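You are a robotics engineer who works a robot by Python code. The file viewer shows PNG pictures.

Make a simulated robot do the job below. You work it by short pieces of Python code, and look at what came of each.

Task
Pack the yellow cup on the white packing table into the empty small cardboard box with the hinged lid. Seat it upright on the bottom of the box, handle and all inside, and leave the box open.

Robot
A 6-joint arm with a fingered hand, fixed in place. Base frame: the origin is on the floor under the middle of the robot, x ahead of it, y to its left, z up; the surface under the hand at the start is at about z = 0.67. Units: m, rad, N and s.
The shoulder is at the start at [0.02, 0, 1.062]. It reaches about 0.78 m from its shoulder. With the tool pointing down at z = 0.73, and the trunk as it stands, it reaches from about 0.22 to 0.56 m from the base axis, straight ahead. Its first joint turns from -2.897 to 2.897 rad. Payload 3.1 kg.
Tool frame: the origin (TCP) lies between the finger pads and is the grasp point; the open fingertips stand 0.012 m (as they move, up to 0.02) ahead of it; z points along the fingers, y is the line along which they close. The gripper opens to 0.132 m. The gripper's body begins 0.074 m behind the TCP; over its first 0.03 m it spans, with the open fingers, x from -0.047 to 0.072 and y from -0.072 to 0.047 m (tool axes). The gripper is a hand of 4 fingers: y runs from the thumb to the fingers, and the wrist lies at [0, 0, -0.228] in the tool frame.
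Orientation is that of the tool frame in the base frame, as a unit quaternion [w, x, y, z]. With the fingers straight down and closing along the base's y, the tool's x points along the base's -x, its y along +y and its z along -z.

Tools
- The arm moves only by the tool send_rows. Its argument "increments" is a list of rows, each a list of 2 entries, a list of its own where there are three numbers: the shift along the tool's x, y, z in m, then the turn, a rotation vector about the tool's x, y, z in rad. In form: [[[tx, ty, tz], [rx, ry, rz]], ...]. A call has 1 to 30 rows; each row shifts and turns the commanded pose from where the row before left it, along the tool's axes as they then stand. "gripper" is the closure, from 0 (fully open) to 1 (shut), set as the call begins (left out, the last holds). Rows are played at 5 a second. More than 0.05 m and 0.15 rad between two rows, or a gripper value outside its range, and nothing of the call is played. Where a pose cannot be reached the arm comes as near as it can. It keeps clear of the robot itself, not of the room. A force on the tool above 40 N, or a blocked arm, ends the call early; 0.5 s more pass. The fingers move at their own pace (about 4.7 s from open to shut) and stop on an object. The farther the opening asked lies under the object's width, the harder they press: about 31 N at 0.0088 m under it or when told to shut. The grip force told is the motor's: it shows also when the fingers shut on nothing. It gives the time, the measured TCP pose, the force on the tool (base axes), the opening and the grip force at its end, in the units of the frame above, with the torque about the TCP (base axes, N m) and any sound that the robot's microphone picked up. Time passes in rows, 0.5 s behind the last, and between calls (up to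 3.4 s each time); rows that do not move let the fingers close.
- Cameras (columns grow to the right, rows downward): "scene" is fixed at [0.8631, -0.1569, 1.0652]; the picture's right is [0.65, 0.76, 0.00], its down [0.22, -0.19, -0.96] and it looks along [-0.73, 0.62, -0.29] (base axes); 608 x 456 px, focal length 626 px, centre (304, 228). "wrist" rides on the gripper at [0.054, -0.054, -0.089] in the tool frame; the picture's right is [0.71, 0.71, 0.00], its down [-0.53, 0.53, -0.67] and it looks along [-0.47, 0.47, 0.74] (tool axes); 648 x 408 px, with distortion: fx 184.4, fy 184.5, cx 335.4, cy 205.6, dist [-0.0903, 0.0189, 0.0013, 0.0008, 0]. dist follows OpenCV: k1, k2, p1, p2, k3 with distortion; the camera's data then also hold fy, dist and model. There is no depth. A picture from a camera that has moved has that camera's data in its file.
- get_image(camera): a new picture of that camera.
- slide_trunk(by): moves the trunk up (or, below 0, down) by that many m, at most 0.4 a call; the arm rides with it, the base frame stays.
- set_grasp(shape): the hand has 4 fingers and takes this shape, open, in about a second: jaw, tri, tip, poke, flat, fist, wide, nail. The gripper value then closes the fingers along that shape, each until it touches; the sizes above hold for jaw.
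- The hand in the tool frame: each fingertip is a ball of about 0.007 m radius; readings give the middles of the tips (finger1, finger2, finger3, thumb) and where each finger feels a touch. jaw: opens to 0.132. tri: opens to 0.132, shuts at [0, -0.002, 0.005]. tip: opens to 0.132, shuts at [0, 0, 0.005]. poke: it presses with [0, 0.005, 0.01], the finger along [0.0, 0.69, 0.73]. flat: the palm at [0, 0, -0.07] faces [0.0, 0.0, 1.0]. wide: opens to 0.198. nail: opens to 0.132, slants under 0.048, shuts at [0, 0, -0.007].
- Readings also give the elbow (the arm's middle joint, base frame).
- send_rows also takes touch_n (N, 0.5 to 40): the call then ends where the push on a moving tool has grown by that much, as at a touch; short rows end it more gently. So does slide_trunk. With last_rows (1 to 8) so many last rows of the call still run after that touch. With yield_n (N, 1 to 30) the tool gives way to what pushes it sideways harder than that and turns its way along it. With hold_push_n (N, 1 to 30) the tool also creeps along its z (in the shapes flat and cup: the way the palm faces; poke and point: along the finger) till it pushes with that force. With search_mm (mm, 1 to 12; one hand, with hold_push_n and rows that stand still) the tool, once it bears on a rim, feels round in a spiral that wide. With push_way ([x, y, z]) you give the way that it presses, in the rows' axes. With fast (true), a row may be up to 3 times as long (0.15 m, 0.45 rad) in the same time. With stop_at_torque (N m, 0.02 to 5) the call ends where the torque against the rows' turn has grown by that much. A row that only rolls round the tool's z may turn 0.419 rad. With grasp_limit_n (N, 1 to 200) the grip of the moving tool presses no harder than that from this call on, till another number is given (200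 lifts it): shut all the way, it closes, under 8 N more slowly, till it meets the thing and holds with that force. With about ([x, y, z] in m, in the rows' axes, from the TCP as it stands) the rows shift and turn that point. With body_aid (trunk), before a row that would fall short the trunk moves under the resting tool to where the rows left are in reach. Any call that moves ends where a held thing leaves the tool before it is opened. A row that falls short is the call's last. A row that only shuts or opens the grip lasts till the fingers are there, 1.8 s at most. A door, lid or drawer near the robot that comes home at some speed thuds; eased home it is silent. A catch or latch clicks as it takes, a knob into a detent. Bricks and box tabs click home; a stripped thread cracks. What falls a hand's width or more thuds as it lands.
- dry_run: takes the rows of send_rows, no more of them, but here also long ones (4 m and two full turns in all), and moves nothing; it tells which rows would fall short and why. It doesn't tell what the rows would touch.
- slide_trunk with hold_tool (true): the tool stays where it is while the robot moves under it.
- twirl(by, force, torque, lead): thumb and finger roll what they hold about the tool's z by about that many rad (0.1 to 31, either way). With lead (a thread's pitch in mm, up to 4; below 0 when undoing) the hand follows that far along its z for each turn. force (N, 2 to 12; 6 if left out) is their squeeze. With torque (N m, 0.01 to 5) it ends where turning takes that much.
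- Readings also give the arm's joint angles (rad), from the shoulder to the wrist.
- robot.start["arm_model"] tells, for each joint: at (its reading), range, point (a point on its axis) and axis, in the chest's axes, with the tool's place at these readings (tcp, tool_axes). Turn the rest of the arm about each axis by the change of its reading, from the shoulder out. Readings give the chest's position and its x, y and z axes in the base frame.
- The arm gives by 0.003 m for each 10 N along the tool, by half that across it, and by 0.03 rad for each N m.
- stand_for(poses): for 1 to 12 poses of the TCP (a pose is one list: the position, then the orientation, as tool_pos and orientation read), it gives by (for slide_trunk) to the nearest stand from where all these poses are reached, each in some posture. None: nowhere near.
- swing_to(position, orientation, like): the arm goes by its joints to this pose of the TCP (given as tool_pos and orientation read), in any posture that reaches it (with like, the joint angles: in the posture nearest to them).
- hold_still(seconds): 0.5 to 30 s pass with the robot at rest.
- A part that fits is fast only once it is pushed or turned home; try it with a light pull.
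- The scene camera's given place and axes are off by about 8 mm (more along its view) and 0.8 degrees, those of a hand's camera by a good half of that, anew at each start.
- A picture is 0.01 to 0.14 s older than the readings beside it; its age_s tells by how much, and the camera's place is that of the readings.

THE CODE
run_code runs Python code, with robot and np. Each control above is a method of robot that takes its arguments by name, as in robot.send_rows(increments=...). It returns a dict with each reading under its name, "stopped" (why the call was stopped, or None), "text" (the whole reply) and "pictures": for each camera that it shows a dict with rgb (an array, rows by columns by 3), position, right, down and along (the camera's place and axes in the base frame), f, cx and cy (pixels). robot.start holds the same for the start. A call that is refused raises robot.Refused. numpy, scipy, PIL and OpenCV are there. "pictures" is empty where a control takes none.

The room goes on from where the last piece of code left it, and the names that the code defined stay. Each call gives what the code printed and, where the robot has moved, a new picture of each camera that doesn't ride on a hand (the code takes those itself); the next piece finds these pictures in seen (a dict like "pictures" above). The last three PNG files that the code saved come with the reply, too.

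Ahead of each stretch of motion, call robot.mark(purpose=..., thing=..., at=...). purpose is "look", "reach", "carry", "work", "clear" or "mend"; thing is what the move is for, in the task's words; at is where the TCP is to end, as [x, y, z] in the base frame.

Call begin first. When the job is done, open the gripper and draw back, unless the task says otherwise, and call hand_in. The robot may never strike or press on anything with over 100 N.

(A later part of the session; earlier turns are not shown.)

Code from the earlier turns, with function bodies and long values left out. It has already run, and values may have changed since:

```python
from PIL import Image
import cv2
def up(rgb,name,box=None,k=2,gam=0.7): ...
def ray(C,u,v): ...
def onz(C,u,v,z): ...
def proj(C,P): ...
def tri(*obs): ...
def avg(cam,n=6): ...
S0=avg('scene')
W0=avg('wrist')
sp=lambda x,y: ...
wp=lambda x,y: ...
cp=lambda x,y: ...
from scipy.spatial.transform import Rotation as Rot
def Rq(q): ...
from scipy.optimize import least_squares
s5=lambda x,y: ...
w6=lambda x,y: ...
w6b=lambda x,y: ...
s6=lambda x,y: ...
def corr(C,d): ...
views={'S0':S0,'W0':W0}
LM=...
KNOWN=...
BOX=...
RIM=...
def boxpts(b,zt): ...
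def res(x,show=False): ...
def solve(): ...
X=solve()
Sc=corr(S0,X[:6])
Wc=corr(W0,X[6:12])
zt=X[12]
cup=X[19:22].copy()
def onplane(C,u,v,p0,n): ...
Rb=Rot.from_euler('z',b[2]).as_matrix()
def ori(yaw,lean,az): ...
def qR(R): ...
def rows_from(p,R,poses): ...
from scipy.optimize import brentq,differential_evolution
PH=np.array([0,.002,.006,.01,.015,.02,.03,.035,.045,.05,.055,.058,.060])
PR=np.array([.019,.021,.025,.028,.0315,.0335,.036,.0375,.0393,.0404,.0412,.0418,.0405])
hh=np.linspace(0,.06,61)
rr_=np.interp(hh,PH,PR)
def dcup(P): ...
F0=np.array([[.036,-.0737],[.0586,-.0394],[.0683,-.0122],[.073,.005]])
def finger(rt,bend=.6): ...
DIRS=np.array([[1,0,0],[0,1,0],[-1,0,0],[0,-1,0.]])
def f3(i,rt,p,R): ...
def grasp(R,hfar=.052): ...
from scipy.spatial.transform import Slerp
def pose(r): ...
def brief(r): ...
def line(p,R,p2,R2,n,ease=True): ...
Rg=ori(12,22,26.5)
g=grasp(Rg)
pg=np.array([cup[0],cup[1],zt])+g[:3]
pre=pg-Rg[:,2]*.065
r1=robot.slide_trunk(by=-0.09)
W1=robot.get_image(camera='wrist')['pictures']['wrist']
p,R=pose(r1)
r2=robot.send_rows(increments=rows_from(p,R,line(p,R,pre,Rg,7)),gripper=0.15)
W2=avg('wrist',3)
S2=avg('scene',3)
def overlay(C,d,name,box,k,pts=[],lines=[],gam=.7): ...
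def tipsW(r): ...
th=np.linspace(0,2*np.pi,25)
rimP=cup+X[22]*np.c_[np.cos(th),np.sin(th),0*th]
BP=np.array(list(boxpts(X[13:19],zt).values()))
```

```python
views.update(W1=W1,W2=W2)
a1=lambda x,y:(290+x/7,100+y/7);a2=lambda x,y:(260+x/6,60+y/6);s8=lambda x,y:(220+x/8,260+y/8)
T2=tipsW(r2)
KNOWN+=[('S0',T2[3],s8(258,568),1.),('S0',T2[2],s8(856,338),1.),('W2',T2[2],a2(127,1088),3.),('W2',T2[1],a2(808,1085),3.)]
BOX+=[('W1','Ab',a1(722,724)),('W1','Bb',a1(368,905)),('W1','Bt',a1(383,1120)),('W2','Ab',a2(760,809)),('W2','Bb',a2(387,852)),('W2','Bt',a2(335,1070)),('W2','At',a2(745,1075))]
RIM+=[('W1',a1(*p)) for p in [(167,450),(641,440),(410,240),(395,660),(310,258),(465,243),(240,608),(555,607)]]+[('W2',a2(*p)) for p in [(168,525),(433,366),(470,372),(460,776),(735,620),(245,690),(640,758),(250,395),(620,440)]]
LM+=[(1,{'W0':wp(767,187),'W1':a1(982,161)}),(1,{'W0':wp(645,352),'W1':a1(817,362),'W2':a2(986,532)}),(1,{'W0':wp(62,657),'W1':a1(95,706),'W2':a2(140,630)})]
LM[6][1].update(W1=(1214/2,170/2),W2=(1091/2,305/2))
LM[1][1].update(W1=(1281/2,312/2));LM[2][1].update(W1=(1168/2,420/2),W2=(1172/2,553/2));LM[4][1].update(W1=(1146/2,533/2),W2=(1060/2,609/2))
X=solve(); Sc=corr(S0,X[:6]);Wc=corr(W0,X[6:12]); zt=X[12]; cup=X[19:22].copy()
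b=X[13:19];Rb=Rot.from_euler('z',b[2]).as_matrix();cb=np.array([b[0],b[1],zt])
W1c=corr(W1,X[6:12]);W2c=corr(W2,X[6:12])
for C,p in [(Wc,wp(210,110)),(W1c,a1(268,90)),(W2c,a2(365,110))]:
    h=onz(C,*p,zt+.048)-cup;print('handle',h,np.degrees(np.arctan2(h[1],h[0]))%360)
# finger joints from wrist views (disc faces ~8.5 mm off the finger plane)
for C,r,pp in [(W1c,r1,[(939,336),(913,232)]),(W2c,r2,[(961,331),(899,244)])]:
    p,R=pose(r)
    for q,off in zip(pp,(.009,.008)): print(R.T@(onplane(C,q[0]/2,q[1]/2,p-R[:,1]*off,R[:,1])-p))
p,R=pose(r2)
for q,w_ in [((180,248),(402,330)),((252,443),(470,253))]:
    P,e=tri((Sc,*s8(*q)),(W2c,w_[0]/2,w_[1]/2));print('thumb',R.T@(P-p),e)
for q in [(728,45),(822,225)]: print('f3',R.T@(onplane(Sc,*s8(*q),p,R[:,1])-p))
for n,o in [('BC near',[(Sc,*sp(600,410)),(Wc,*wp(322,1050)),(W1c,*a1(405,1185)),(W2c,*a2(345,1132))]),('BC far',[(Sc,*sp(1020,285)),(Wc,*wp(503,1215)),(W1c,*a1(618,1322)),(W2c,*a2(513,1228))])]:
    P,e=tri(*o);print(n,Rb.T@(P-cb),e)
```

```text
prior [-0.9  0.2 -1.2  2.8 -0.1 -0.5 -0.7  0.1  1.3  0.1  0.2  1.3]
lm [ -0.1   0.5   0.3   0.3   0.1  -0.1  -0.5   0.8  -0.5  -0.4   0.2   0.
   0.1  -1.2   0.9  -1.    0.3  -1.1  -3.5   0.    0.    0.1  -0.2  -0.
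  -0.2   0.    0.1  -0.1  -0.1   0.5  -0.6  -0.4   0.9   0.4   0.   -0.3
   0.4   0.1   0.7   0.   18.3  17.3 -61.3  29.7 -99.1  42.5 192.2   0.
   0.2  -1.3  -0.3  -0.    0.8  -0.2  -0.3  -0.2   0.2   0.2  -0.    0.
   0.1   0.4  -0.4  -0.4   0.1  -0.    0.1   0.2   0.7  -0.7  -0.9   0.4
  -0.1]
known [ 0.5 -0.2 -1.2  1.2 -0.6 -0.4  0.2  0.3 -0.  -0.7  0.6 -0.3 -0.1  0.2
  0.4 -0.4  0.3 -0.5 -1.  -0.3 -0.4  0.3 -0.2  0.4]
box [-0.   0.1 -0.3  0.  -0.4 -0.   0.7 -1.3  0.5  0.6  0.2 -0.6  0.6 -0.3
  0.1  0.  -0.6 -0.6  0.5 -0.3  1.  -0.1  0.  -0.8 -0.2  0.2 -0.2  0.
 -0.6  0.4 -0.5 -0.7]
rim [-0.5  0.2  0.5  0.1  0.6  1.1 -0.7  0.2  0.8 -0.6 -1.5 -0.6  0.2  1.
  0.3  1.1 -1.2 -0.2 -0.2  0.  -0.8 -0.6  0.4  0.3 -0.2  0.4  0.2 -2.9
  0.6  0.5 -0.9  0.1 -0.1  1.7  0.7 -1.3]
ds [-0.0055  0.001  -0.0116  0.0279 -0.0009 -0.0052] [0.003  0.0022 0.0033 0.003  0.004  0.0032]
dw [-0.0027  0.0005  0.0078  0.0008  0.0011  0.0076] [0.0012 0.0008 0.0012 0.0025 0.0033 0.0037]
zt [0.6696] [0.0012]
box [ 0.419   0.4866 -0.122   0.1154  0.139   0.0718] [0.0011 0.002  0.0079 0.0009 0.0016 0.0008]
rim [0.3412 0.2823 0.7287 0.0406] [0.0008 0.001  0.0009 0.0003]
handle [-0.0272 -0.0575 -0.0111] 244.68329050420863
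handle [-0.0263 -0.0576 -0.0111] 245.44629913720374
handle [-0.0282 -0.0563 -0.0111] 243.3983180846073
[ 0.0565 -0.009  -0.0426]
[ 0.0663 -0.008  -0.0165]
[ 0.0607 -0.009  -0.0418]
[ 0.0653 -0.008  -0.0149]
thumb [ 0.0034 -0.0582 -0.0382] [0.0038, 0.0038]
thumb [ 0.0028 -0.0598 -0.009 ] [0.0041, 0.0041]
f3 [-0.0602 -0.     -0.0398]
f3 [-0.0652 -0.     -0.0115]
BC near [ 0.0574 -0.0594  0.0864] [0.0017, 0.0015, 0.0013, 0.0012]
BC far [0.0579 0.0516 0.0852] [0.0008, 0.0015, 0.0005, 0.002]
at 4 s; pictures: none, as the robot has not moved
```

```python
del LM[6][1]['W2']
LM.append((1,{'S0':s5(334,566),'W2':(1091/2,305/2)}))
X=solve(); Sc=corr(S0,X[:6]);Wc=corr(W0,X[6:12]); zt=X[12]; cup=X[19:22].copy()
b=X[13:19];Rb=Rot.from_euler('z',b[2]).as_matrix();cb=np.array([b[0],b[1],zt])
LL=np.array([.041,.029,.0176])
from functools import lru_cache
def fk(a,f):
    an=np.array([a,a-f,a-f*1.67]);return np.array([.036,-.0737])+np.r_[[[0,0]],np.cumsum(LL[:,None]*np.c_[np.sin(an),np.cos(an)],0)]
RT=np.linspace(.02,.072,27);FT=np.array([fk(*least_squares(lambda x:(fk(*x)[3]-[r,.005])*100,[.5,.5]).x) for r in RT])
from scipy.interpolate import interp1d
finger=interp1d(RT,FT,axis=0,fill_value='extrapolate')
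for r in(.072,.063,.055,.047): print(r,finger(r).ravel())
PR=PR*X[22]/.04;rr_=np.interp(hh,PH,PR)
SH=np.array([.0198,0,.9723]);inner=np.array([b[3]-.006,b[4]-.006])
def evalg(yaw,lean,az,hd=0):
    R=ori(yaw,lean,az);g=grasp(R,.053);P=[]
    for i in range(4):
      for op in (0,.005):
        f=f3(i,max(g[3:])+op,g[:3],R);t=R@np.cross([0,0,1],DIRS[i]);e1=R@DIRS[i];e2=R[:,2]
        ring=np.array([np.cos(a)*e1+np.sin(a)*e2 for a in np.linspace(0,6.28,12)])
        for j,rad,hl in[(1,.0065,.0085),(2,.0055,.0075)]:
            P+=[f[j]+s*hl*t+rad*ring for s in(-1,1)]
        P.append(f[3]+.0075*np.r_[Rb.T,-Rb.T])
    P=np.concatenate(P)@Rb;P=P[P[:,2]<.086]
    ha=np.radians(-90+hd);hp=.061*np.array([np.cos(ha),np.sin(ha)])
    lo=np.minimum.reduce([P[:,:2].min(0),hp-.005,[-.0425,-.0425]]);hi=np.maximum.reduce([P[:,:2].max(0),hp+.005,[.0425,.0425]])
    room=(inner-(hi-lo))/2;c=-(hi+lo)/2;c[1]-=max(0,room[1]-.008)
    p=cb+Rb@np.r_[c,.003]+g[:3];w=p-R[:,2]*.228-SH
    return room,c,max(np.linalg.norm(w),np.linalg.norm(w+[0,0,.095])),g
for az in (55,65,72,78,83):
  for yaw in (33,36,38,41):
    lean=brentq(lambda l:evalg(yaw,l,az)[2]-.544,18,33,xtol=.05);room,c,d,g=evalg(yaw,lean,az)
    print(az,yaw,round(lean,1),room,c,[round(f3(i,g[3+i%2],g[:3],ori(yaw,lean,az))[3,2],3) for i in range(4)])
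```

```text
prior [-0.3 -0.1 -1.1  2.5 -0.7 -0.1 -0.6 -0.1  1.4  0.4 -0.   0.7]
lm [ 0.1  0.7  0.4 -0.1  0.3  0.2 -0.3  0.1 -0.7 -0.1  0.2  0.   0.5 -0.5
  0.5 -1.3  0.1 -1.4 -0.8  0.5  0.   0.2 -0.3 -0.1 -0.3  0.   0.4  0.1
 -0.4  0.3 -0.6 -0.4  2.3  1.2  0.  -0.3  0.4  0.1  0.8  0.  -0.9 -0.5
 -0.2  0.9  0.1 -0.1 -0.2 -0.4  0.2  0.1  0.4 -0.  -0.2 -0.2  0.2  0.1
 -0.  -0.   0.4  0.2 -0.1 -0.  -0.2  0.1  0.2  0.3  0.6 -0.6 -0.8  0.2
 -0.1 -0.7  0.3 -0.   0.5 -0.1]
known [ 0.7 -0.2 -1.   0.8 -0.8 -0.6 -0.   0.6  0.  -0.1  0.5  0.1  0.   0.5
  0.3 -0.2  1.  -0.5 -0.4 -0.5 -0.5  0.7 -0.1  1. ]
box [ 0.4  0.3 -0.1  0.2 -0.3 -0.3  0.8 -1.1  0.3  0.8 -0.  -0.9  0.7 -0.3
  0.1 -0.  -0.7 -0.7  0.4 -0.2  0.8 -0.1 -0.3 -0.8  0.1  0.2 -0.  -0.1
 -0.7  0.4 -0.3 -0.6]
rim [-0.1  0.5  0.5  0.2  0.6  1.1 -0.4  0.1  0.7 -0.3 -1.1 -0.2  0.1  1.3
  0.3  1.3 -1.3  0.1 -0.1 -0.  -0.6 -0.4  0.3  0.4  0.1  0.3  0.1 -3.3
  0.3  0.2 -1.2 -0.  -0.3  1.3  0.2 -1.4]
ds [-0.0015 -0.0006 -0.0108  0.0254 -0.0068 -0.001 ] [0.0028 0.0021 0.003  0.0028 0.0037 0.003 ]
dw [-0.0025 -0.0003  0.0084  0.0026 -0.0001  0.0045] [0.0012 0.0008 0.0011 0.0025 0.0031 0.0033]
zt [0.6688] [0.0011]
box [ 0.4181  0.4845 -0.1205  0.1151  0.138   0.0717] [0.0011 0.0018 0.0078 0.0009 0.0016 0.0008]
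rim [0.3407 0.2812 0.7286 0.0404] [0.0008 0.001  0.0009 0.0003]
0.072 [ 0.036  -0.0737  0.0586 -0.0395  0.0686 -0.0123  0.072   0.005 ]
0.063 [ 0.036  -0.0737  0.0607 -0.041   0.0656 -0.0124  0.063   0.005 ]
0.055 [ 0.036  -0.0737  0.06   -0.0405  0.0611 -0.0115  0.055   0.005 ]
0.047 [ 0.036  -0.0737  0.0581 -0.0392  0.0557 -0.0103  0.047   0.005 ]
55 33 25.6 [-0.0012  0.0072] [0.0045 0.008 ] [np.float64(0.015), np.float64(0.041), np.float64(0.053), np.float64(0.027)]
55 36 25.6 [0.0004 0.0084] [0.0045 0.008 ] [np.float64(0.014), np.float64(0.04), np.float64(0.053), np.float64(0.027)]
55 38 25.7 [-0.001  0.009] [0.0045 0.008 ] [np.float64(0.013), np.float64(0.039), np.float64(0.053), np.float64(0.028)]
55 41 25.7 [-0.0029  0.0096] [0.0045 0.008 ] [np.float64(0.013), np.float64(0.038), np.float64(0.053), np.float64(0.028)]
65 33 26.5 [-0.0012  0.0075] [0.0034 0.0086] [np.float64(0.017), np.float64(0.046), np.float64(0.053), np.float64(0.024)]
65 36 26.4 [0.0008 0.0088] [0.0033 0.008 ] [np.float64(0.016), np.float64(0.044), np.float64(0.053), np.float64(0.025)]
65 38 26.4 [-0.0002  0.0094] [0.0033 0.008 ] [np.float64(0.015), np.float64(0.043), np.float64(0.053), np.float64(0.025)]
65 41 26.4 [-0.0021  0.0096] [0.0033 0.008 ] [np.float64(0.014), np.float64(0.042), np.float64(0.053), np.float64(0.025)]
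72 33 27.8 [-0.0012  0.0079] [0.0025 0.0089] [np.float64(0.018), np.float64(0.049), np.float64(0.053), np.float64(0.022)]
72 36 27.6 [0.0008 0.0091] [0.0024 0.008 ] [np.float64(0.017), np.float64(0.048), np.float64(0.053), np.float64(0.023)]
72 38 27.5 [0.0012 0.0097] [0.0019 0.008 ] [np.float64(0.016), np.float64(0.047), np.float64(0.053), np.float64(0.023)]
72 41 27.6 [-0.0009  0.0096] [0.0018 0.008 ] [np.float64(0.015), np.float64(0.045), np.float64(0.053), np.float64(0.023)]
78 33 29.6 [-0.001   0.0083] [0.0016 0.0089] [np.float64(0.02), np.float64(0.053), np.float64(0.053), np.float64(0.02)]
78 36 29.4 [0.001  0.0095] [0.0016 0.008 ] [np.float64(0.018), np.float64(0.051), np.float64(0.053), np.float64(0.02)]
78 38 29.3 [0.0019 0.01  ] [0.0011 0.008 ] [np.float64(0.017), np.float64(0.05), np.float64(0.053), np.float64(0.021)]
78 41 29.2 [0.0004 0.0096] [0.0005 0.008 ] [np.float64(0.016), np.float64(0.048), np.float64(0.053), np.float64(0.021)]
83 33 31.8 [-0.0009  0.0088] [0.0008 0.0083] [np.float64(0.018), np.float64(0.053), np.float64(0.05), np.float64(0.015)]
83 36 31.6 [0.0011 0.0098] [0.0008 0.008 ] [np.float64(0.018), np.float64(0.053), np.float64(0.052), np.float64(0.017)]
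83 38 31.3 [0.0018 0.0103] [0.0001 0.008 ] [np.float64(0.018), np.float64(0.053), np.float64(0.053), np.float64(0.018)]
83 41 31.2 [0.0006 0.0095] [-0.0007  0.008 ] [np.float64(0.016), np.float64(0.051), np.float64(0.053), np.float64(0.018)]
at 4 s; pictures: none, as the robot has not moved
```

```python
AM=robot.start['arm_model']
def FK(q,chest):
    p=np.array(AM['tcp']);R=np.array(AM['tool_axes']).T
    for i in range(6,-1,-1):
        if i==2: continue
        M=Rot.from_rotvec(np.array(AM['axis'][i])*(q[i]-AM['at'][i])).as_matrix();o=np.array(AM['point'][i]);p=o+M@(p-o);R=M@R
    CA=np.array(r2['chest axes']).T
    return chest+CA@p,CA@R
def IK(p,R,q0,chest):
    def e(q):
        a,B=FK(q,chest);return np.r_[(a-p)*5,Rot.from_matrix(B.T@R).as_rotvec(),1e-3*(q-q0)]
    f=least_squares(e,q0);return f.x,np.abs(f.fun[:6]).max()
def trace(poses,r,dz=0):
    q=np.array(r['joint angles']);ch=np.array(r['chest position'])+[0,0,dz-.003]
    for p,R in poses:
        q,e=IK(p,R,q,ch);print(p,np.round(q,2),round(e,4))
Rp=ori(38,29,77);Rg=ori(38-18.6,29,77-18.6);g=grasp(Rg,.053);pg=np.array([cup[0],cup[1],zt])+g[:3];print(g,pg,evalg(38,29,77))
def bez(P,t):
    P=[np.array(x,float) for x in P]
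    while len(P)>1: P=[a*(1-t)+c*t for a,c in zip(P,P[1:])]
    return P[0]
ss=lambda t:(lambda u:3*u*u-2*u**3)(min(max(t,0),1))
p,R=pose(r2);sl=Slerp([0,1],Rot.from_matrix([R,Rg]))
N=16;path=[(bez([p,pg+[-.004,-.006,.065],pg+[-.001,-.002,.035],pg],t),sl(ss(t/.6)).as_matrix()) for t in np.arange(1,N+1)/N]
trace(path,r2)
c0=np.array([cup[0],cup[1],zt]);hdv=np.array([np.cos(np.radians(244.5)),np.sin(np.radians(244.5)),0])
HP=np.array([hdv*(.045+.016*np.cos(a))+[0,0,.04+.014*np.sin(a)] for a in np.linspace(-2,2,15)])
for pp,RR in path:
    F=np.concatenate([f3(i,.063,pp-c0,RR)[1:] for i in range(4)]);print(round(dcup(F).min()-.0075,4),round(np.linalg.norm(F[:,None]-HP,axis=2).min()-.012,4),end=' | ')
print(robot.dry_run(increments=rows_from(p,R,path))['text'])
```

```text
[0.0016 0.0027 0.0394 0.0476 0.0465] [0.3423 0.2839 0.7082] (array([0.0019, 0.0099]), array([0.0012, 0.008 ]), np.float64(0.5438385507058783), array([0.0007, 0.0031, 0.0394, 0.0476, 0.0465]))
[0.3211 0.271  0.779 ] [-0.8   0.45  0.    2.13 -0.55  0.22 -0.46] 0.0
[0.3244 0.2725 0.7768] [-0.78  0.46 -0.    2.13 -0.49  0.19 -0.54] 0.0
[0.3274 0.2738 0.7742] [-0.76  0.47 -0.    2.13 -0.37  0.15 -0.7 ] 0.0
[0.33   0.275  0.7711] [-0.73  0.49 -0.    2.13 -0.09  0.1  -1.01] 0.0
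[0.3322 0.2762 0.7676] [-0.7   0.5  -0.    2.14  0.53  0.08 -1.66] 0.0
[0.3342 0.2772 0.7637] [-0.67  0.52 -0.    2.14  1.21  0.09 -2.38] 0.0
[0.3359 0.2782 0.7594] [-0.65  0.53 -0.    2.14  1.56  0.13 -2.76] 0.0
[0.3373 0.2791 0.7548] [-0.63  0.56 -0.    2.14  1.71  0.17 -2.94] 0.0
[0.3385 0.28   0.7498] [-0.62  0.58 -0.    2.14  1.8   0.19 -3.05] 0.0
[0.3395 0.2807 0.7446] [-0.62  0.6  -0.    2.13  1.86  0.2  -3.11] 0.0
[0.3403 0.2814 0.7391] [-0.62  0.62 -0.    2.12  1.92  0.2  -3.18] 0.0
[0.3409 0.282  0.7333] [-0.62  0.64 -0.    2.12  1.99  0.21 -3.24] 0.0
[0.3414 0.2826 0.7273] [-0.62  0.66 -0.    2.11  2.05  0.21 -3.3 ] 0.0
[0.3418 0.2831 0.7211] [-0.62  0.68 -0.    2.1   2.11  0.22 -3.36] 0.0
[0.3421 0.2835 0.7147] [-0.62  0.7  -0.    2.1   2.17  0.23 -3.42] 0.0
[0.3423 0.2839 0.7082] [-0.62  0.72 -0.    2.09  2.22  0.24 -3.48] 0.0
0.0361 0.0431 | 0.032 0.0413 | 0.0279 0.039 | 0.0238 0.0367 | 0.0198 0.0347 | 0.0161 0.0332 | 0.0129 0.0323 | 0.0107 0.0319 | 0.0093 0.0321 | 0.0098 0.0324 | 0.01 0.0333 | 0.0103 0.0329 | 0.0108 0.0319 | 0.0121 0.0318 | 0.0133 0.031 | 0.0129 0.0299 | would fall short: row 7, 8, 14 (row 7: the arm can't take that pose from this posture; short by 0.004 m and 0.035 rad; another posture of the arm reaches the last pose; with body_aid the robot looks for a place from which the rows are in reach)
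fingertips at the last pose, as now bent (base frame): [[0.287, 0.269, 0.679], [0.32, 0.341, 0.722], [0.399, 0.301, 0.727], [0.367, 0.23, 0.683]]
at 4 s; pictures: scene
```

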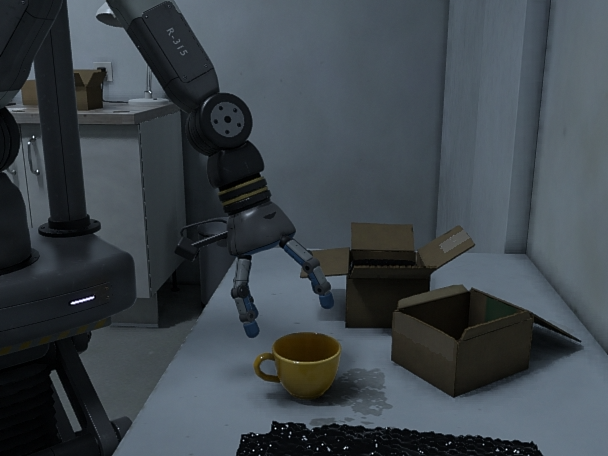

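```python
Sv=dict(Sc);Sv['position']=Sc['position']+[0,0,.0912]
print('LED',tri((Sc,75,230.5),(Sv,82,300)),'strip end',tri((Sc,106,262),(Sv,111,327)),'panel corner',tri((Sc,104,234),(Sv,109,301)))
print('edge',onz(Sc,113,456,zt),onz(Sc,243,247,zt))
Rp=ori(37.7,28.5,75);Rg=ori(37.7-18.6,28.5,75-18.6);g=grasp(Rg,.052);pg=c0+g[:3];print(g,pg,evalg(37.7,28.5,75))
pre=pg+[0,0,.074]
q0=np.array(r2['joint angles']);ch=np.array(r2['chest position'])+[0,0,-.003]
q1,e=IK(pre,Rg,np.array([-.62,.5,0,2.14,1.4,.2,-2.6]),ch);print(q1,e)
p,R=pose(r2);N=11
path=[(p+(pre-p)*s,FK(q0+(q1-q0)*s,ch)[1]) for s in [.5*t+.5*ss(t) for t in np.arange(1,N+1)/N]]
trace(path,r2)
print(robot.dry_run(increments=rows_from(p,R,path))['text'])
for dz in np.linspace(.074,0,10):
    F=np.concatenate([f3(i,.063,g[:3]+[0,0,dz],Rg)[1:] for i in range(4)]);print(round(dcup(F).min()-.0075,4),end=' ')
```

```text
LED (array([0.1229, 0.094 , 0.8621]), [0.0, 0.0]) strip end (array([0.1138, 0.1323, 0.8109]), [0.0005, 0.0005]) panel corner (array([0.1186, 0.1309, 0.8499]), [0.0006, 0.0006])
edge [0.3109 0.0443 0.6688] [-0.2095  0.5653  0.6688]
[0.0018 0.0027 0.0384 0.0474 0.046 ] [0.3424 0.2839 0.7072] (array([0.0017, 0.0097]), array([0.0016, 0.008 ]), np.float64(0.5435760824288153), array([0.0008, 0.003 , 0.0393, 0.0476, 0.0462]))
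[-0.6342  0.4881 -0.      2.1148  1.1859  0.1776 -2.4105] 3.108330420174257e-06
[0.3188 0.2703 0.7806] [-0.79  0.45 -0.    2.12 -0.46  0.24 -0.56] 0.0
[0.3208 0.2714 0.7807] [-0.77  0.45 -0.    2.1  -0.31  0.25 -0.74] 0.0
[0.3231 0.2728 0.7807] [-0.75  0.46 -0.    2.08 -0.15  0.26 -0.92] 0.0
[0.3257 0.2743 0.7808] [-0.73  0.47 -0.    2.07  0.01  0.26 -1.11] 0.0
[0.3285 0.2759 0.7809] [-0.7   0.47 -0.    2.06  0.17  0.26 -1.3 ] 0.0
[0.3313 0.2775 0.7809] [-0.68  0.48 -0.    2.06  0.34  0.26 -1.49] 0.0
[0.3341 0.2791 0.781 ] [-0.66  0.48 -0.    2.07  0.51  0.24 -1.68] 0.0
[0.3367 0.2806 0.7811] [-0.65  0.49 -0.    2.08  0.68  0.22 -1.88] 0.0
[0.3391 0.2819 0.7811] [-0.64  0.49 -0.    2.09  0.86  0.2  -2.07] 0.0
[0.341  0.283  0.7812] [-0.64  0.49 -0.    2.1   1.04  0.19 -2.26] 0.0
[0.3424 0.2839 0.7812] [-0.63  0.49 -0.    2.11  1.19  0.18 -2.41] 0.0
every row is in reach
fingertips at the last pose, as now bent (base frame): [[0.287, 0.27, 0.752], [0.32, 0.341, 0.794], [0.4, 0.301, 0.8], [0.367, 0.23, 0.757]]
0.02 0.0132 0.0078 0.0046 0.0056 0.0071 0.0086 0.0106 0.0127 0.0129
at 4 s; pictures: scene
```

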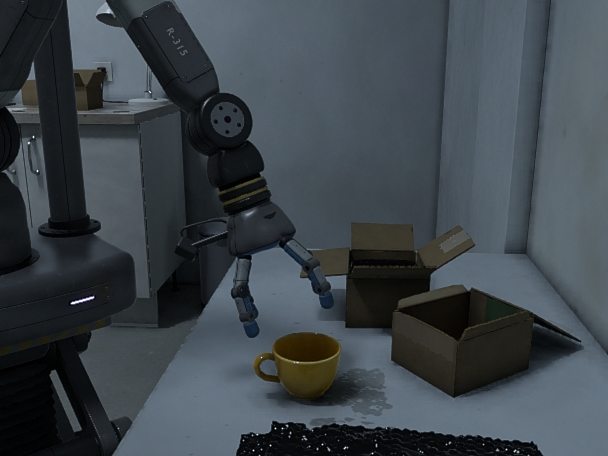

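```python
g=grasp(Rg,.054);pg=c0+g[:3]
robot.mark(purpose='reach',thing='yellow cup',at=[float(x) for x in pg])
r3=robot.send_rows(increments=rows_from(p,R,path));brief(r3)
W3=avg('wrist',3);S3=avg('scene',3)
rimP=cup+X[22]*np.c_[np.cos(th),np.sin(th),0*th];BP=np.array(list(boxpts(X[13:19],zt).values()))
T=tipsW(r3);print(pg,pre,qR(Rg),T-c0,np.linalg.norm((T-c0)[:,:2],axis=1))
overlay(W3,X[6:12],'w2.png',(220,30,460,290),5,[rimP,BP])
overlay(S3,X[:6],'s.png',(210,230,390,410),6,[rimP,T])
```

```text
time_s: 6.8
tool_pos: [0.3415, 0.2831, 0.7808]
orientation: [0.168, -0.161, 0.957, 0.174]
ft_force: [-0.3, 0.4, -1.1]
moment: [0.04, -0.01, -0.01]
finger_gap: 0.112
finger_force: 0.1
shape: jaw
fingertips: [[0.0628, 0.0002, 0.0045], [0.0005, 0.0629, 0.0046], [-0.0624, 0.0002, 0.0052], [0.0005, -0.063, 0.0057]]
joint angles: [-0.639, 0.492, 0.0, 2.122, 1.196, 0.168, -2.423]
elbow: [0.1465, 0.0958, 1.1986]
joints allow a turn about the tool's z of: [5.411, -0.524]
trunk travel left (down, up): [-0.097, 0.289]
chest position: [0.0006, 0.0015, 0.9716]
chest axes: [[1.0, 0.0, -0.0008], [0.0, 1.0, -0.0014], [0.0008, 0.0014, 1.0]]
[0.3423 0.2838 0.709 ] [0.3424 0.2839 0.7812] [0.16834687099657739, -0.1608033938611746, 0.9557985273339307, 0.17958500687607257] [[-0.054  -0.0119  0.0844]
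 [-0.0214  0.0594  0.1253]
 [ 0.0578  0.0197  0.131 ]
 [ 0.025  -0.0519  0.0892]] [0.0553 0.0631 0.061  0.0577]
at 7 s; pictures: scene, w2.png, s.png
```

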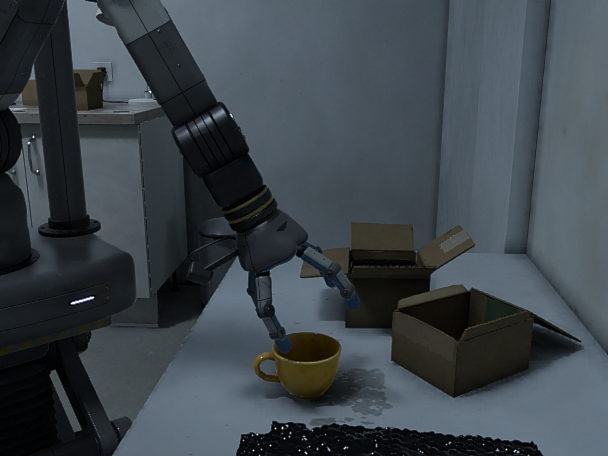

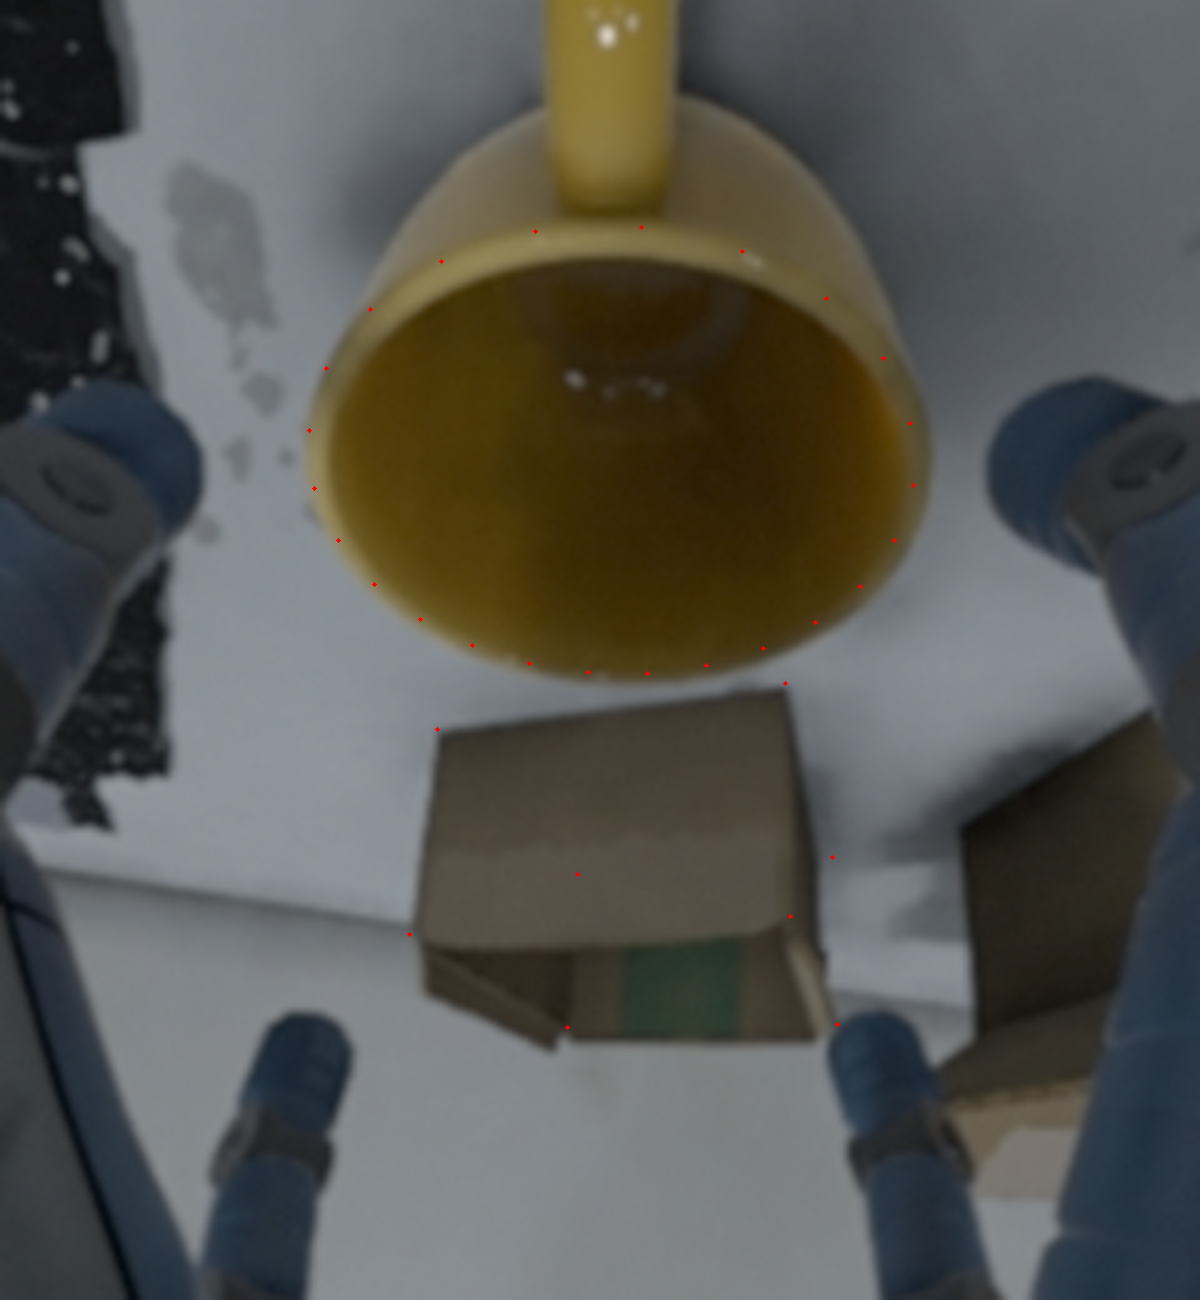

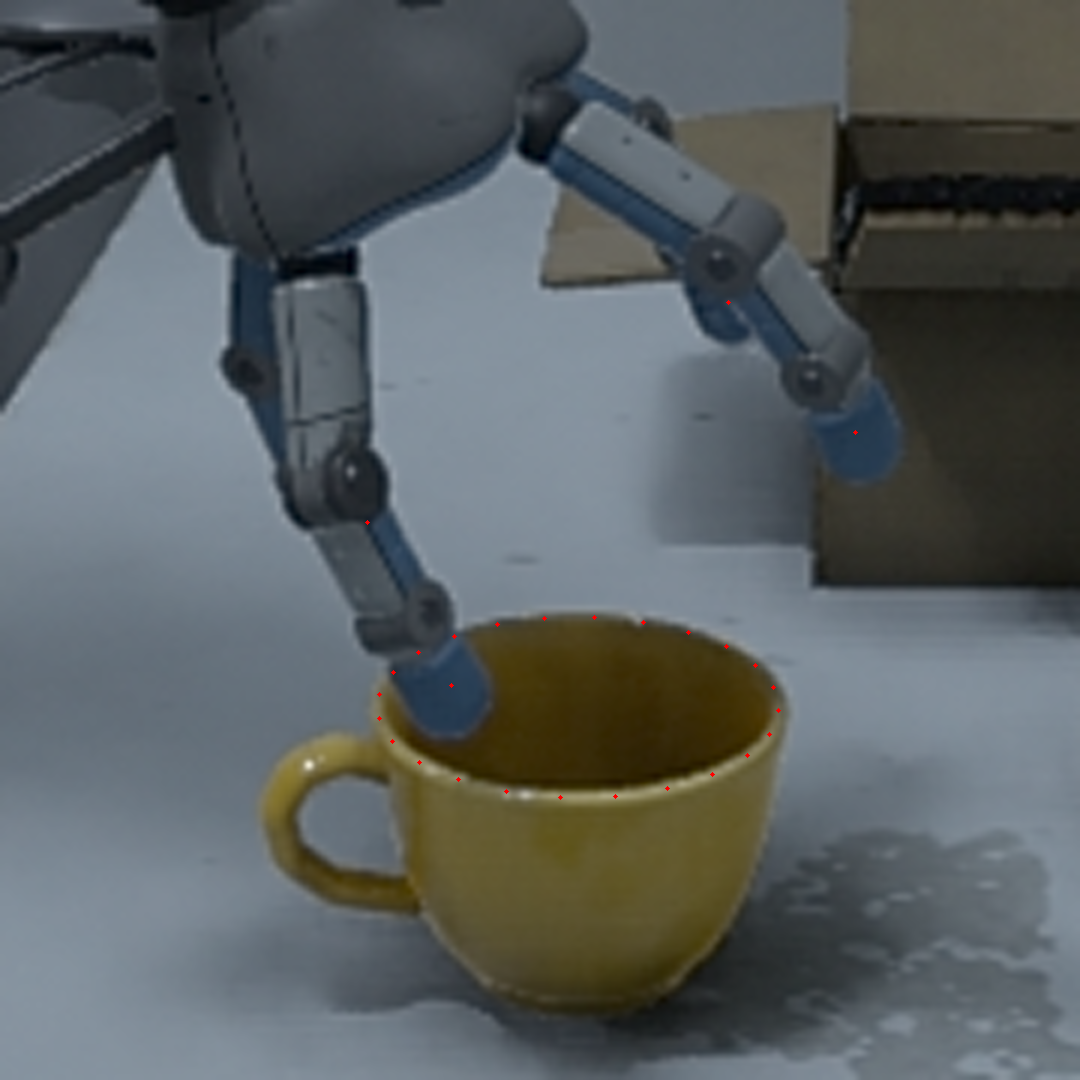

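```python
r4=robot.slide_trunk(by=-0.072,touch_n=6);brief(r4)
W4=avg('wrist',3);S4=avg('scene',3)
T=tipsW(r4);print(T-c0,dcup(T-c0)-.007)
overlay(W4,X[6:12],'w2.png',(120,30,560,380),3,[rimP,BP])
overlay(S4,X[:6],'s.png',(190,250,390,430),6,[rimP,T])
```

```text
time_s: 11.9
tool_pos: [0.3437, 0.2828, 0.7081]
orientation: [0.168, -0.161, 0.957, 0.174]
ft_force: [0.5, -0.2, 0.5]
moment: [0.01, -0.01, 0.02]
finger_gap: 0.112
finger_force: 0.0
shape: jaw
fingertips: [[0.0628, 0.0002, 0.0045], [0.0005, 0.0629, 0.0046], [-0.0624, 0.0002, 0.0052], [0.0005, -0.063, 0.0057]]
joint angles: [-0.639, 0.489, 0.0, 2.121, 1.171, 0.169, -2.396]
elbow: [0.1469, 0.0936, 1.1275]
trunk travel left (down, up): [-0.025, 0.361]
chest position: [0.0008, 0.001, 0.8991]
chest axes: [[1.0, 0.0, -0.0008], [0.0, 1.0, -0.0013], [0.0008, 0.0013, 1.0]]
[[-0.0518 -0.0122  0.0117]
 [-0.0192  0.0591  0.0526]
 [ 0.06    0.0194  0.0583]
 [ 0.0272 -0.0522  0.0165]] [0.0142 0.0136 0.0139 0.0182]
at 12 s; pictures: scene, w2.png, s.png
```

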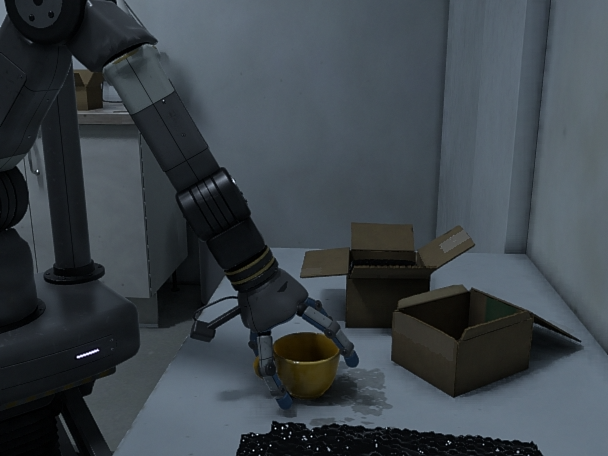

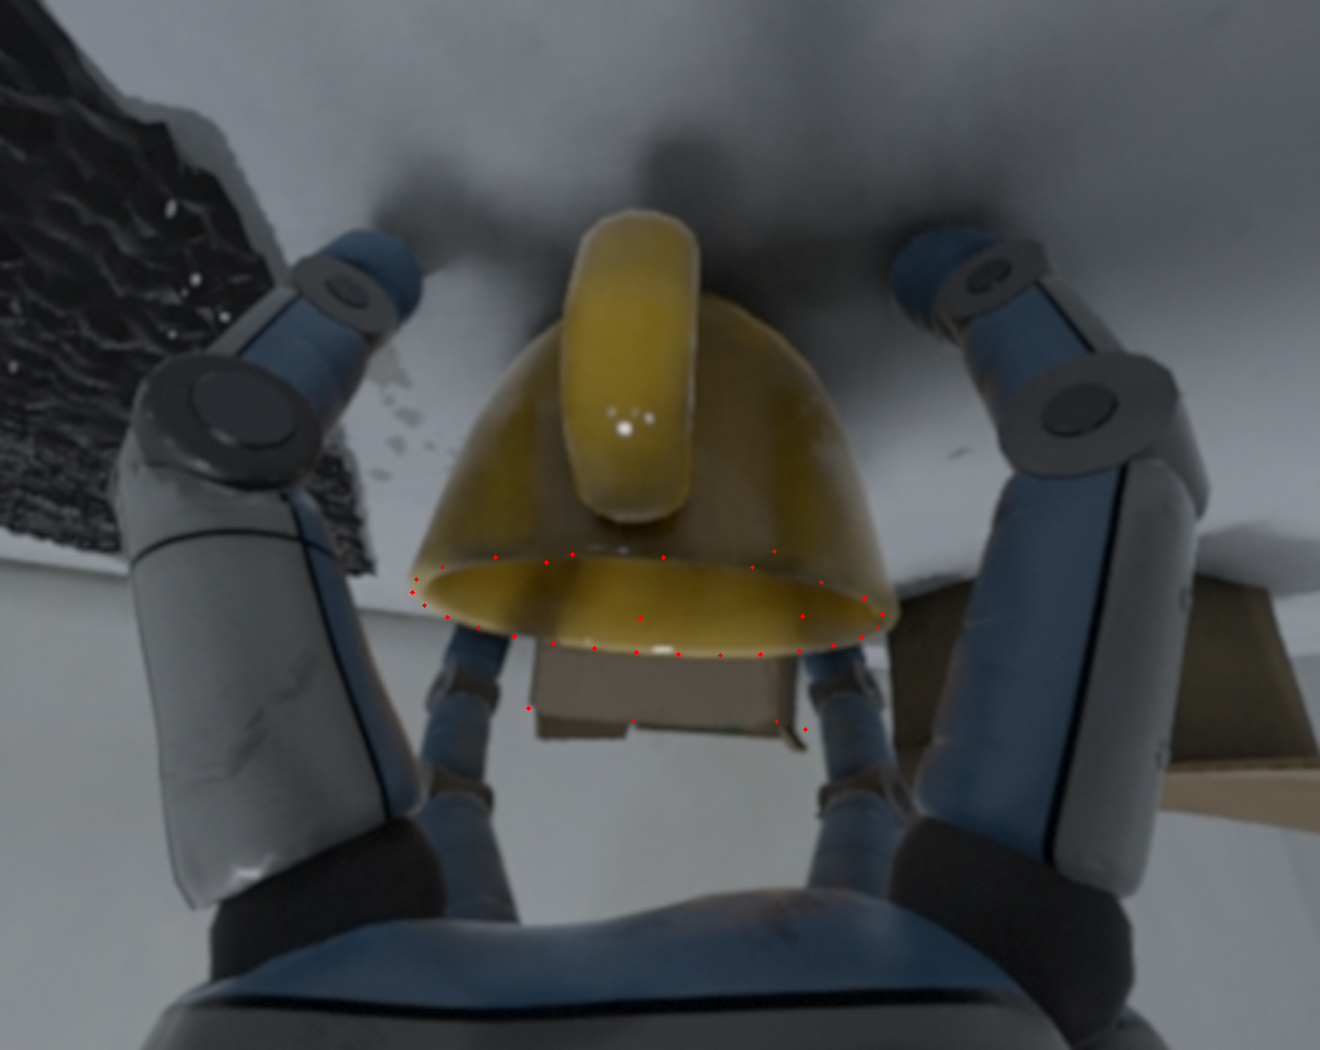

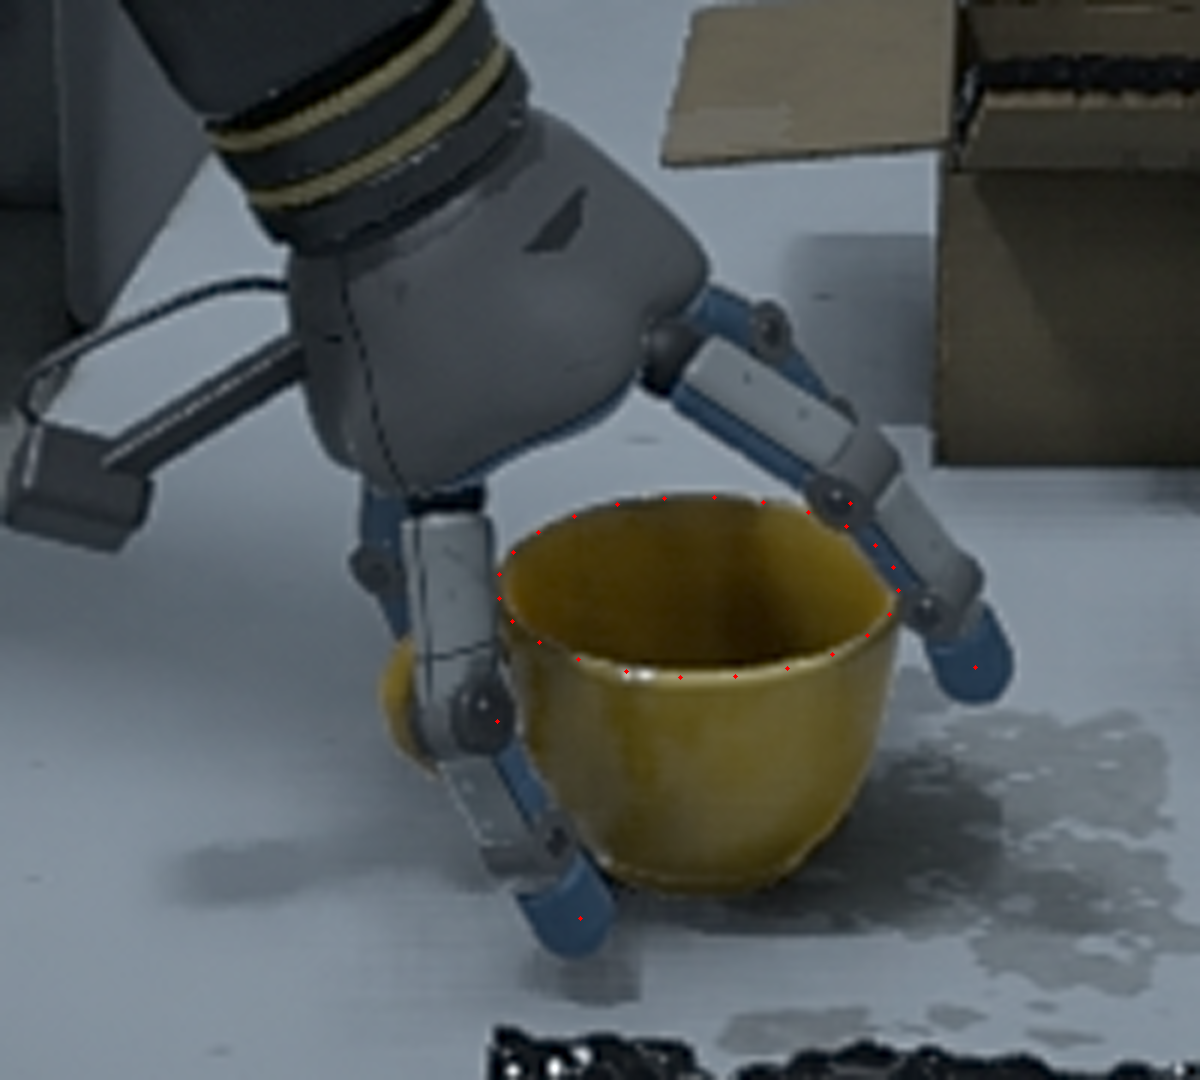

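```python
Z=[[0,0,0],[0,0,0]]
r5=robot.send_rows(increments=[[[0,.0015,0],[0,0,0]]]+[Z]*7,gripper=0.55,grasp_limit_n=10);brief(r5)
W5=avg('wrist',3);S5=avg('scene',3)
T=tipsW(r5);print(T-c0,dcup(T-c0)-.007)
overlay(W5,X[6:12],'w2.png',(120,30,560,380),3,[rimP])
overlay(S5,X[:6],'s.png',(190,250,390,430),6,[rimP,T])
```

```text
time_s: 13.7
tool_pos: [0.3412, 0.2847, 0.7089]
orientation: [0.168, -0.161, 0.957, 0.174]
ft_force: [-0.1, 0.4, 0.0]
mean force: [-0.06, 0.07, -0.03]
moment: [0.01, 0.0, 0.01]
finger_gap: 0.0722
finger_force: 10.2
shape: jaw
fingertips: [[0.0421, 0.0001, 0.0058], [-0.0003, 0.0372, 0.0038], [-0.0419, 0.0003, 0.0048], [-0.0006, -0.0451, 0.0053]]
touch: [[0.0386, -0.0003, 0.004], [-0.0002, 0.0328, 0.0029], [-0.0381, 0.0006, 0.0015], [0.0002, -0.0403, 0.0051]]
joint angles: [-0.642, 0.489, 0.0, 2.121, 1.169, 0.168, -2.391]
elbow: [0.1465, 0.0926, 1.1312]
joints allow a turn about the tool's z of: [5.411, -0.524]
trunk travel left (down, up): [-0.025, 0.361]
chest position: [0.0009, 0.0011, 0.8992]
chest axes: [[1.0, 0.0, -0.001], [0.0, 1.0, -0.0014], [0.001, 0.0014, 1.0]]
[[-0.0355 -0.0047  0.0191]
 [-0.0118  0.0381  0.0472]
 [ 0.0391  0.0161  0.0518]
 [ 0.019  -0.0343  0.0231]] [-0.0048 -0.0073 -0.0058 -0.0025]
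at 14 s; pictures: scene, w2.png, s.png
```

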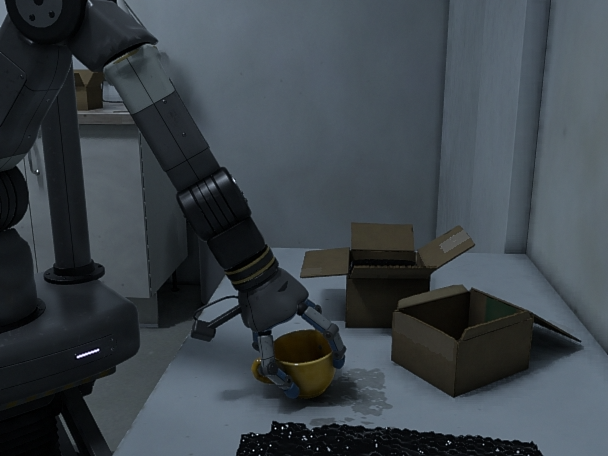

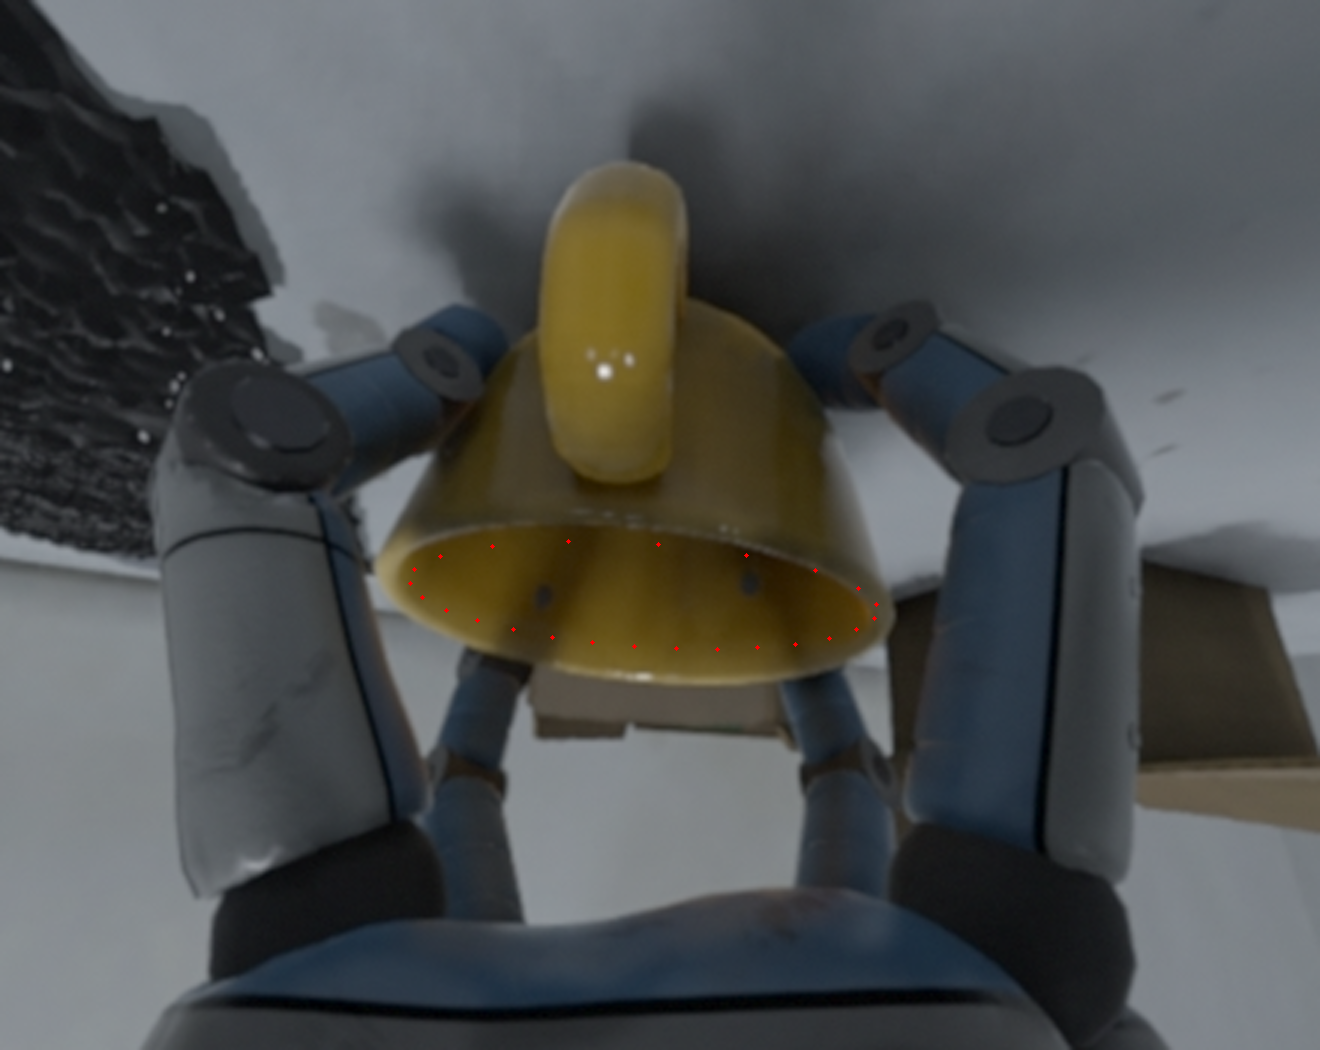

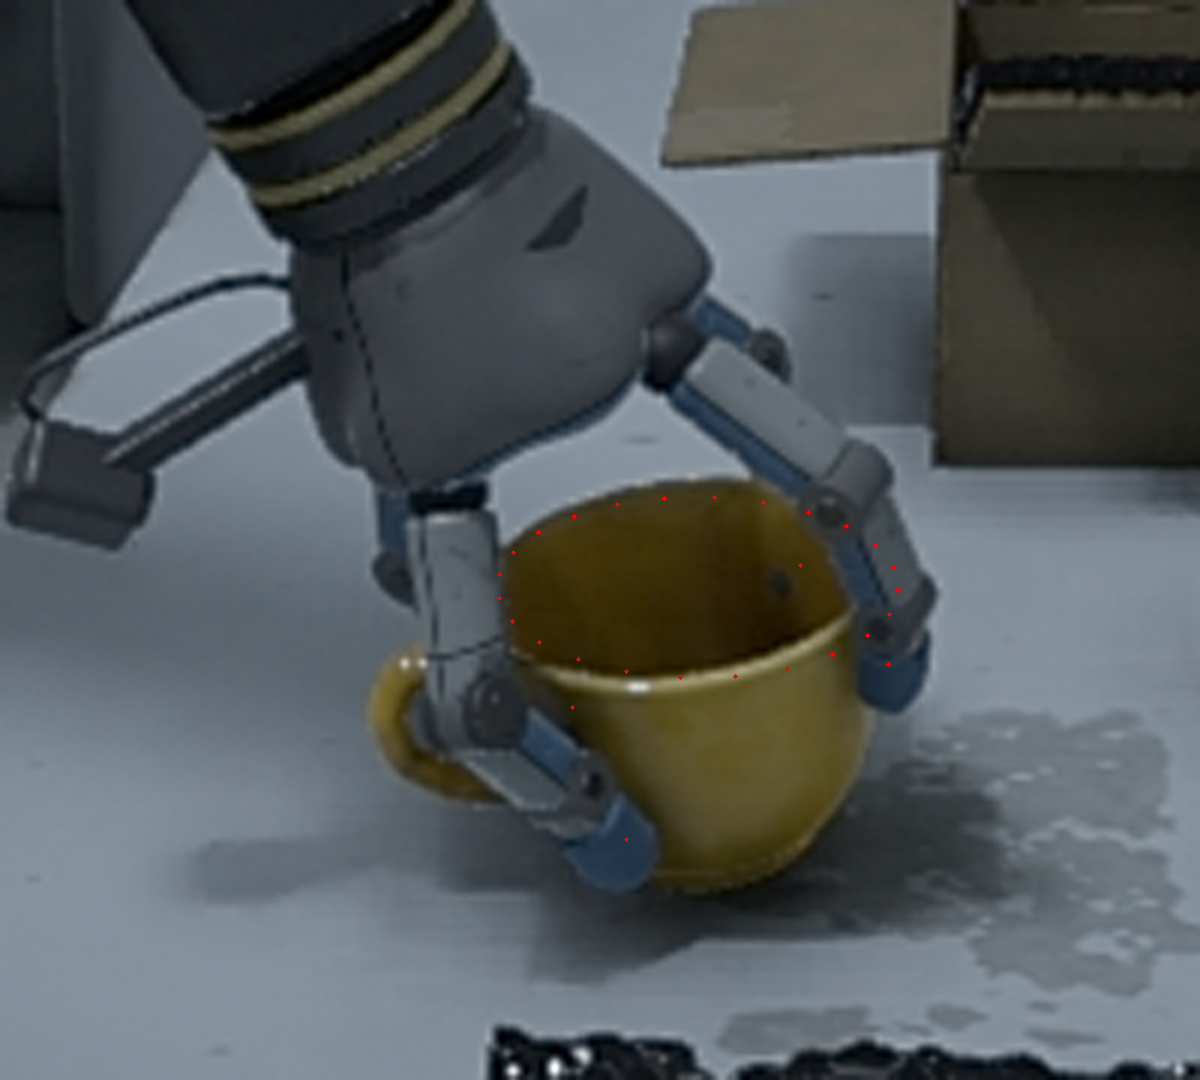

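```python
robot.mark(purpose='carry',thing='yellow cup',at=[0.421,0.495,0.712])
r6=robot.slide_trunk(by=0.062);brief(r6)
W6=avg('wrist',3);S6=avg('scene',3)
T=tipsW(r6)
overlay(W6,X[6:12],'w2.png',(220,60,440,330),5,[BP])
overlay(S6,X[:6],'s.png',(230,250,360,370),9,[T])
```

```text
time_s: 15.1
tool_pos: [0.3417, 0.2843, 0.7701]
orientation: [0.168, -0.161, 0.957, 0.174]
ft_force: [-0.1, 0.3, -1.6]
moment: [-0.01, 0.02, 0.02]
finger_gap: 0.072
finger_force: 10.4
shape: jaw
fingertips: [[0.0421, 0.0001, 0.0058], [-0.0006, 0.037, 0.0055], [-0.0419, 0.0003, 0.0048], [-0.0006, -0.0451, 0.0053]]
touch: [[0.0378, -0.0008, 0.0033], [-0.0005, 0.0329, 0.0032], [-0.0385, -0.0001, 0.0031], [0.0002, -0.0408, 0.0052]]
joint angles: [-0.642, 0.489, 0.0, 2.119, 1.154, 0.169, -2.375]
elbow: [0.1495, 0.0931, 1.1877]
trunk travel left (down, up): [-0.087, 0.299]
chest position: [0.0013, 0.0014, 0.9601]
chest axes: [[1.0, 0.0, -0.001], [0.0, 1.0, -0.0015], [0.001, 0.0015, 1.0]]
at 15 s; pictures: scene, w2.png, s.png
```

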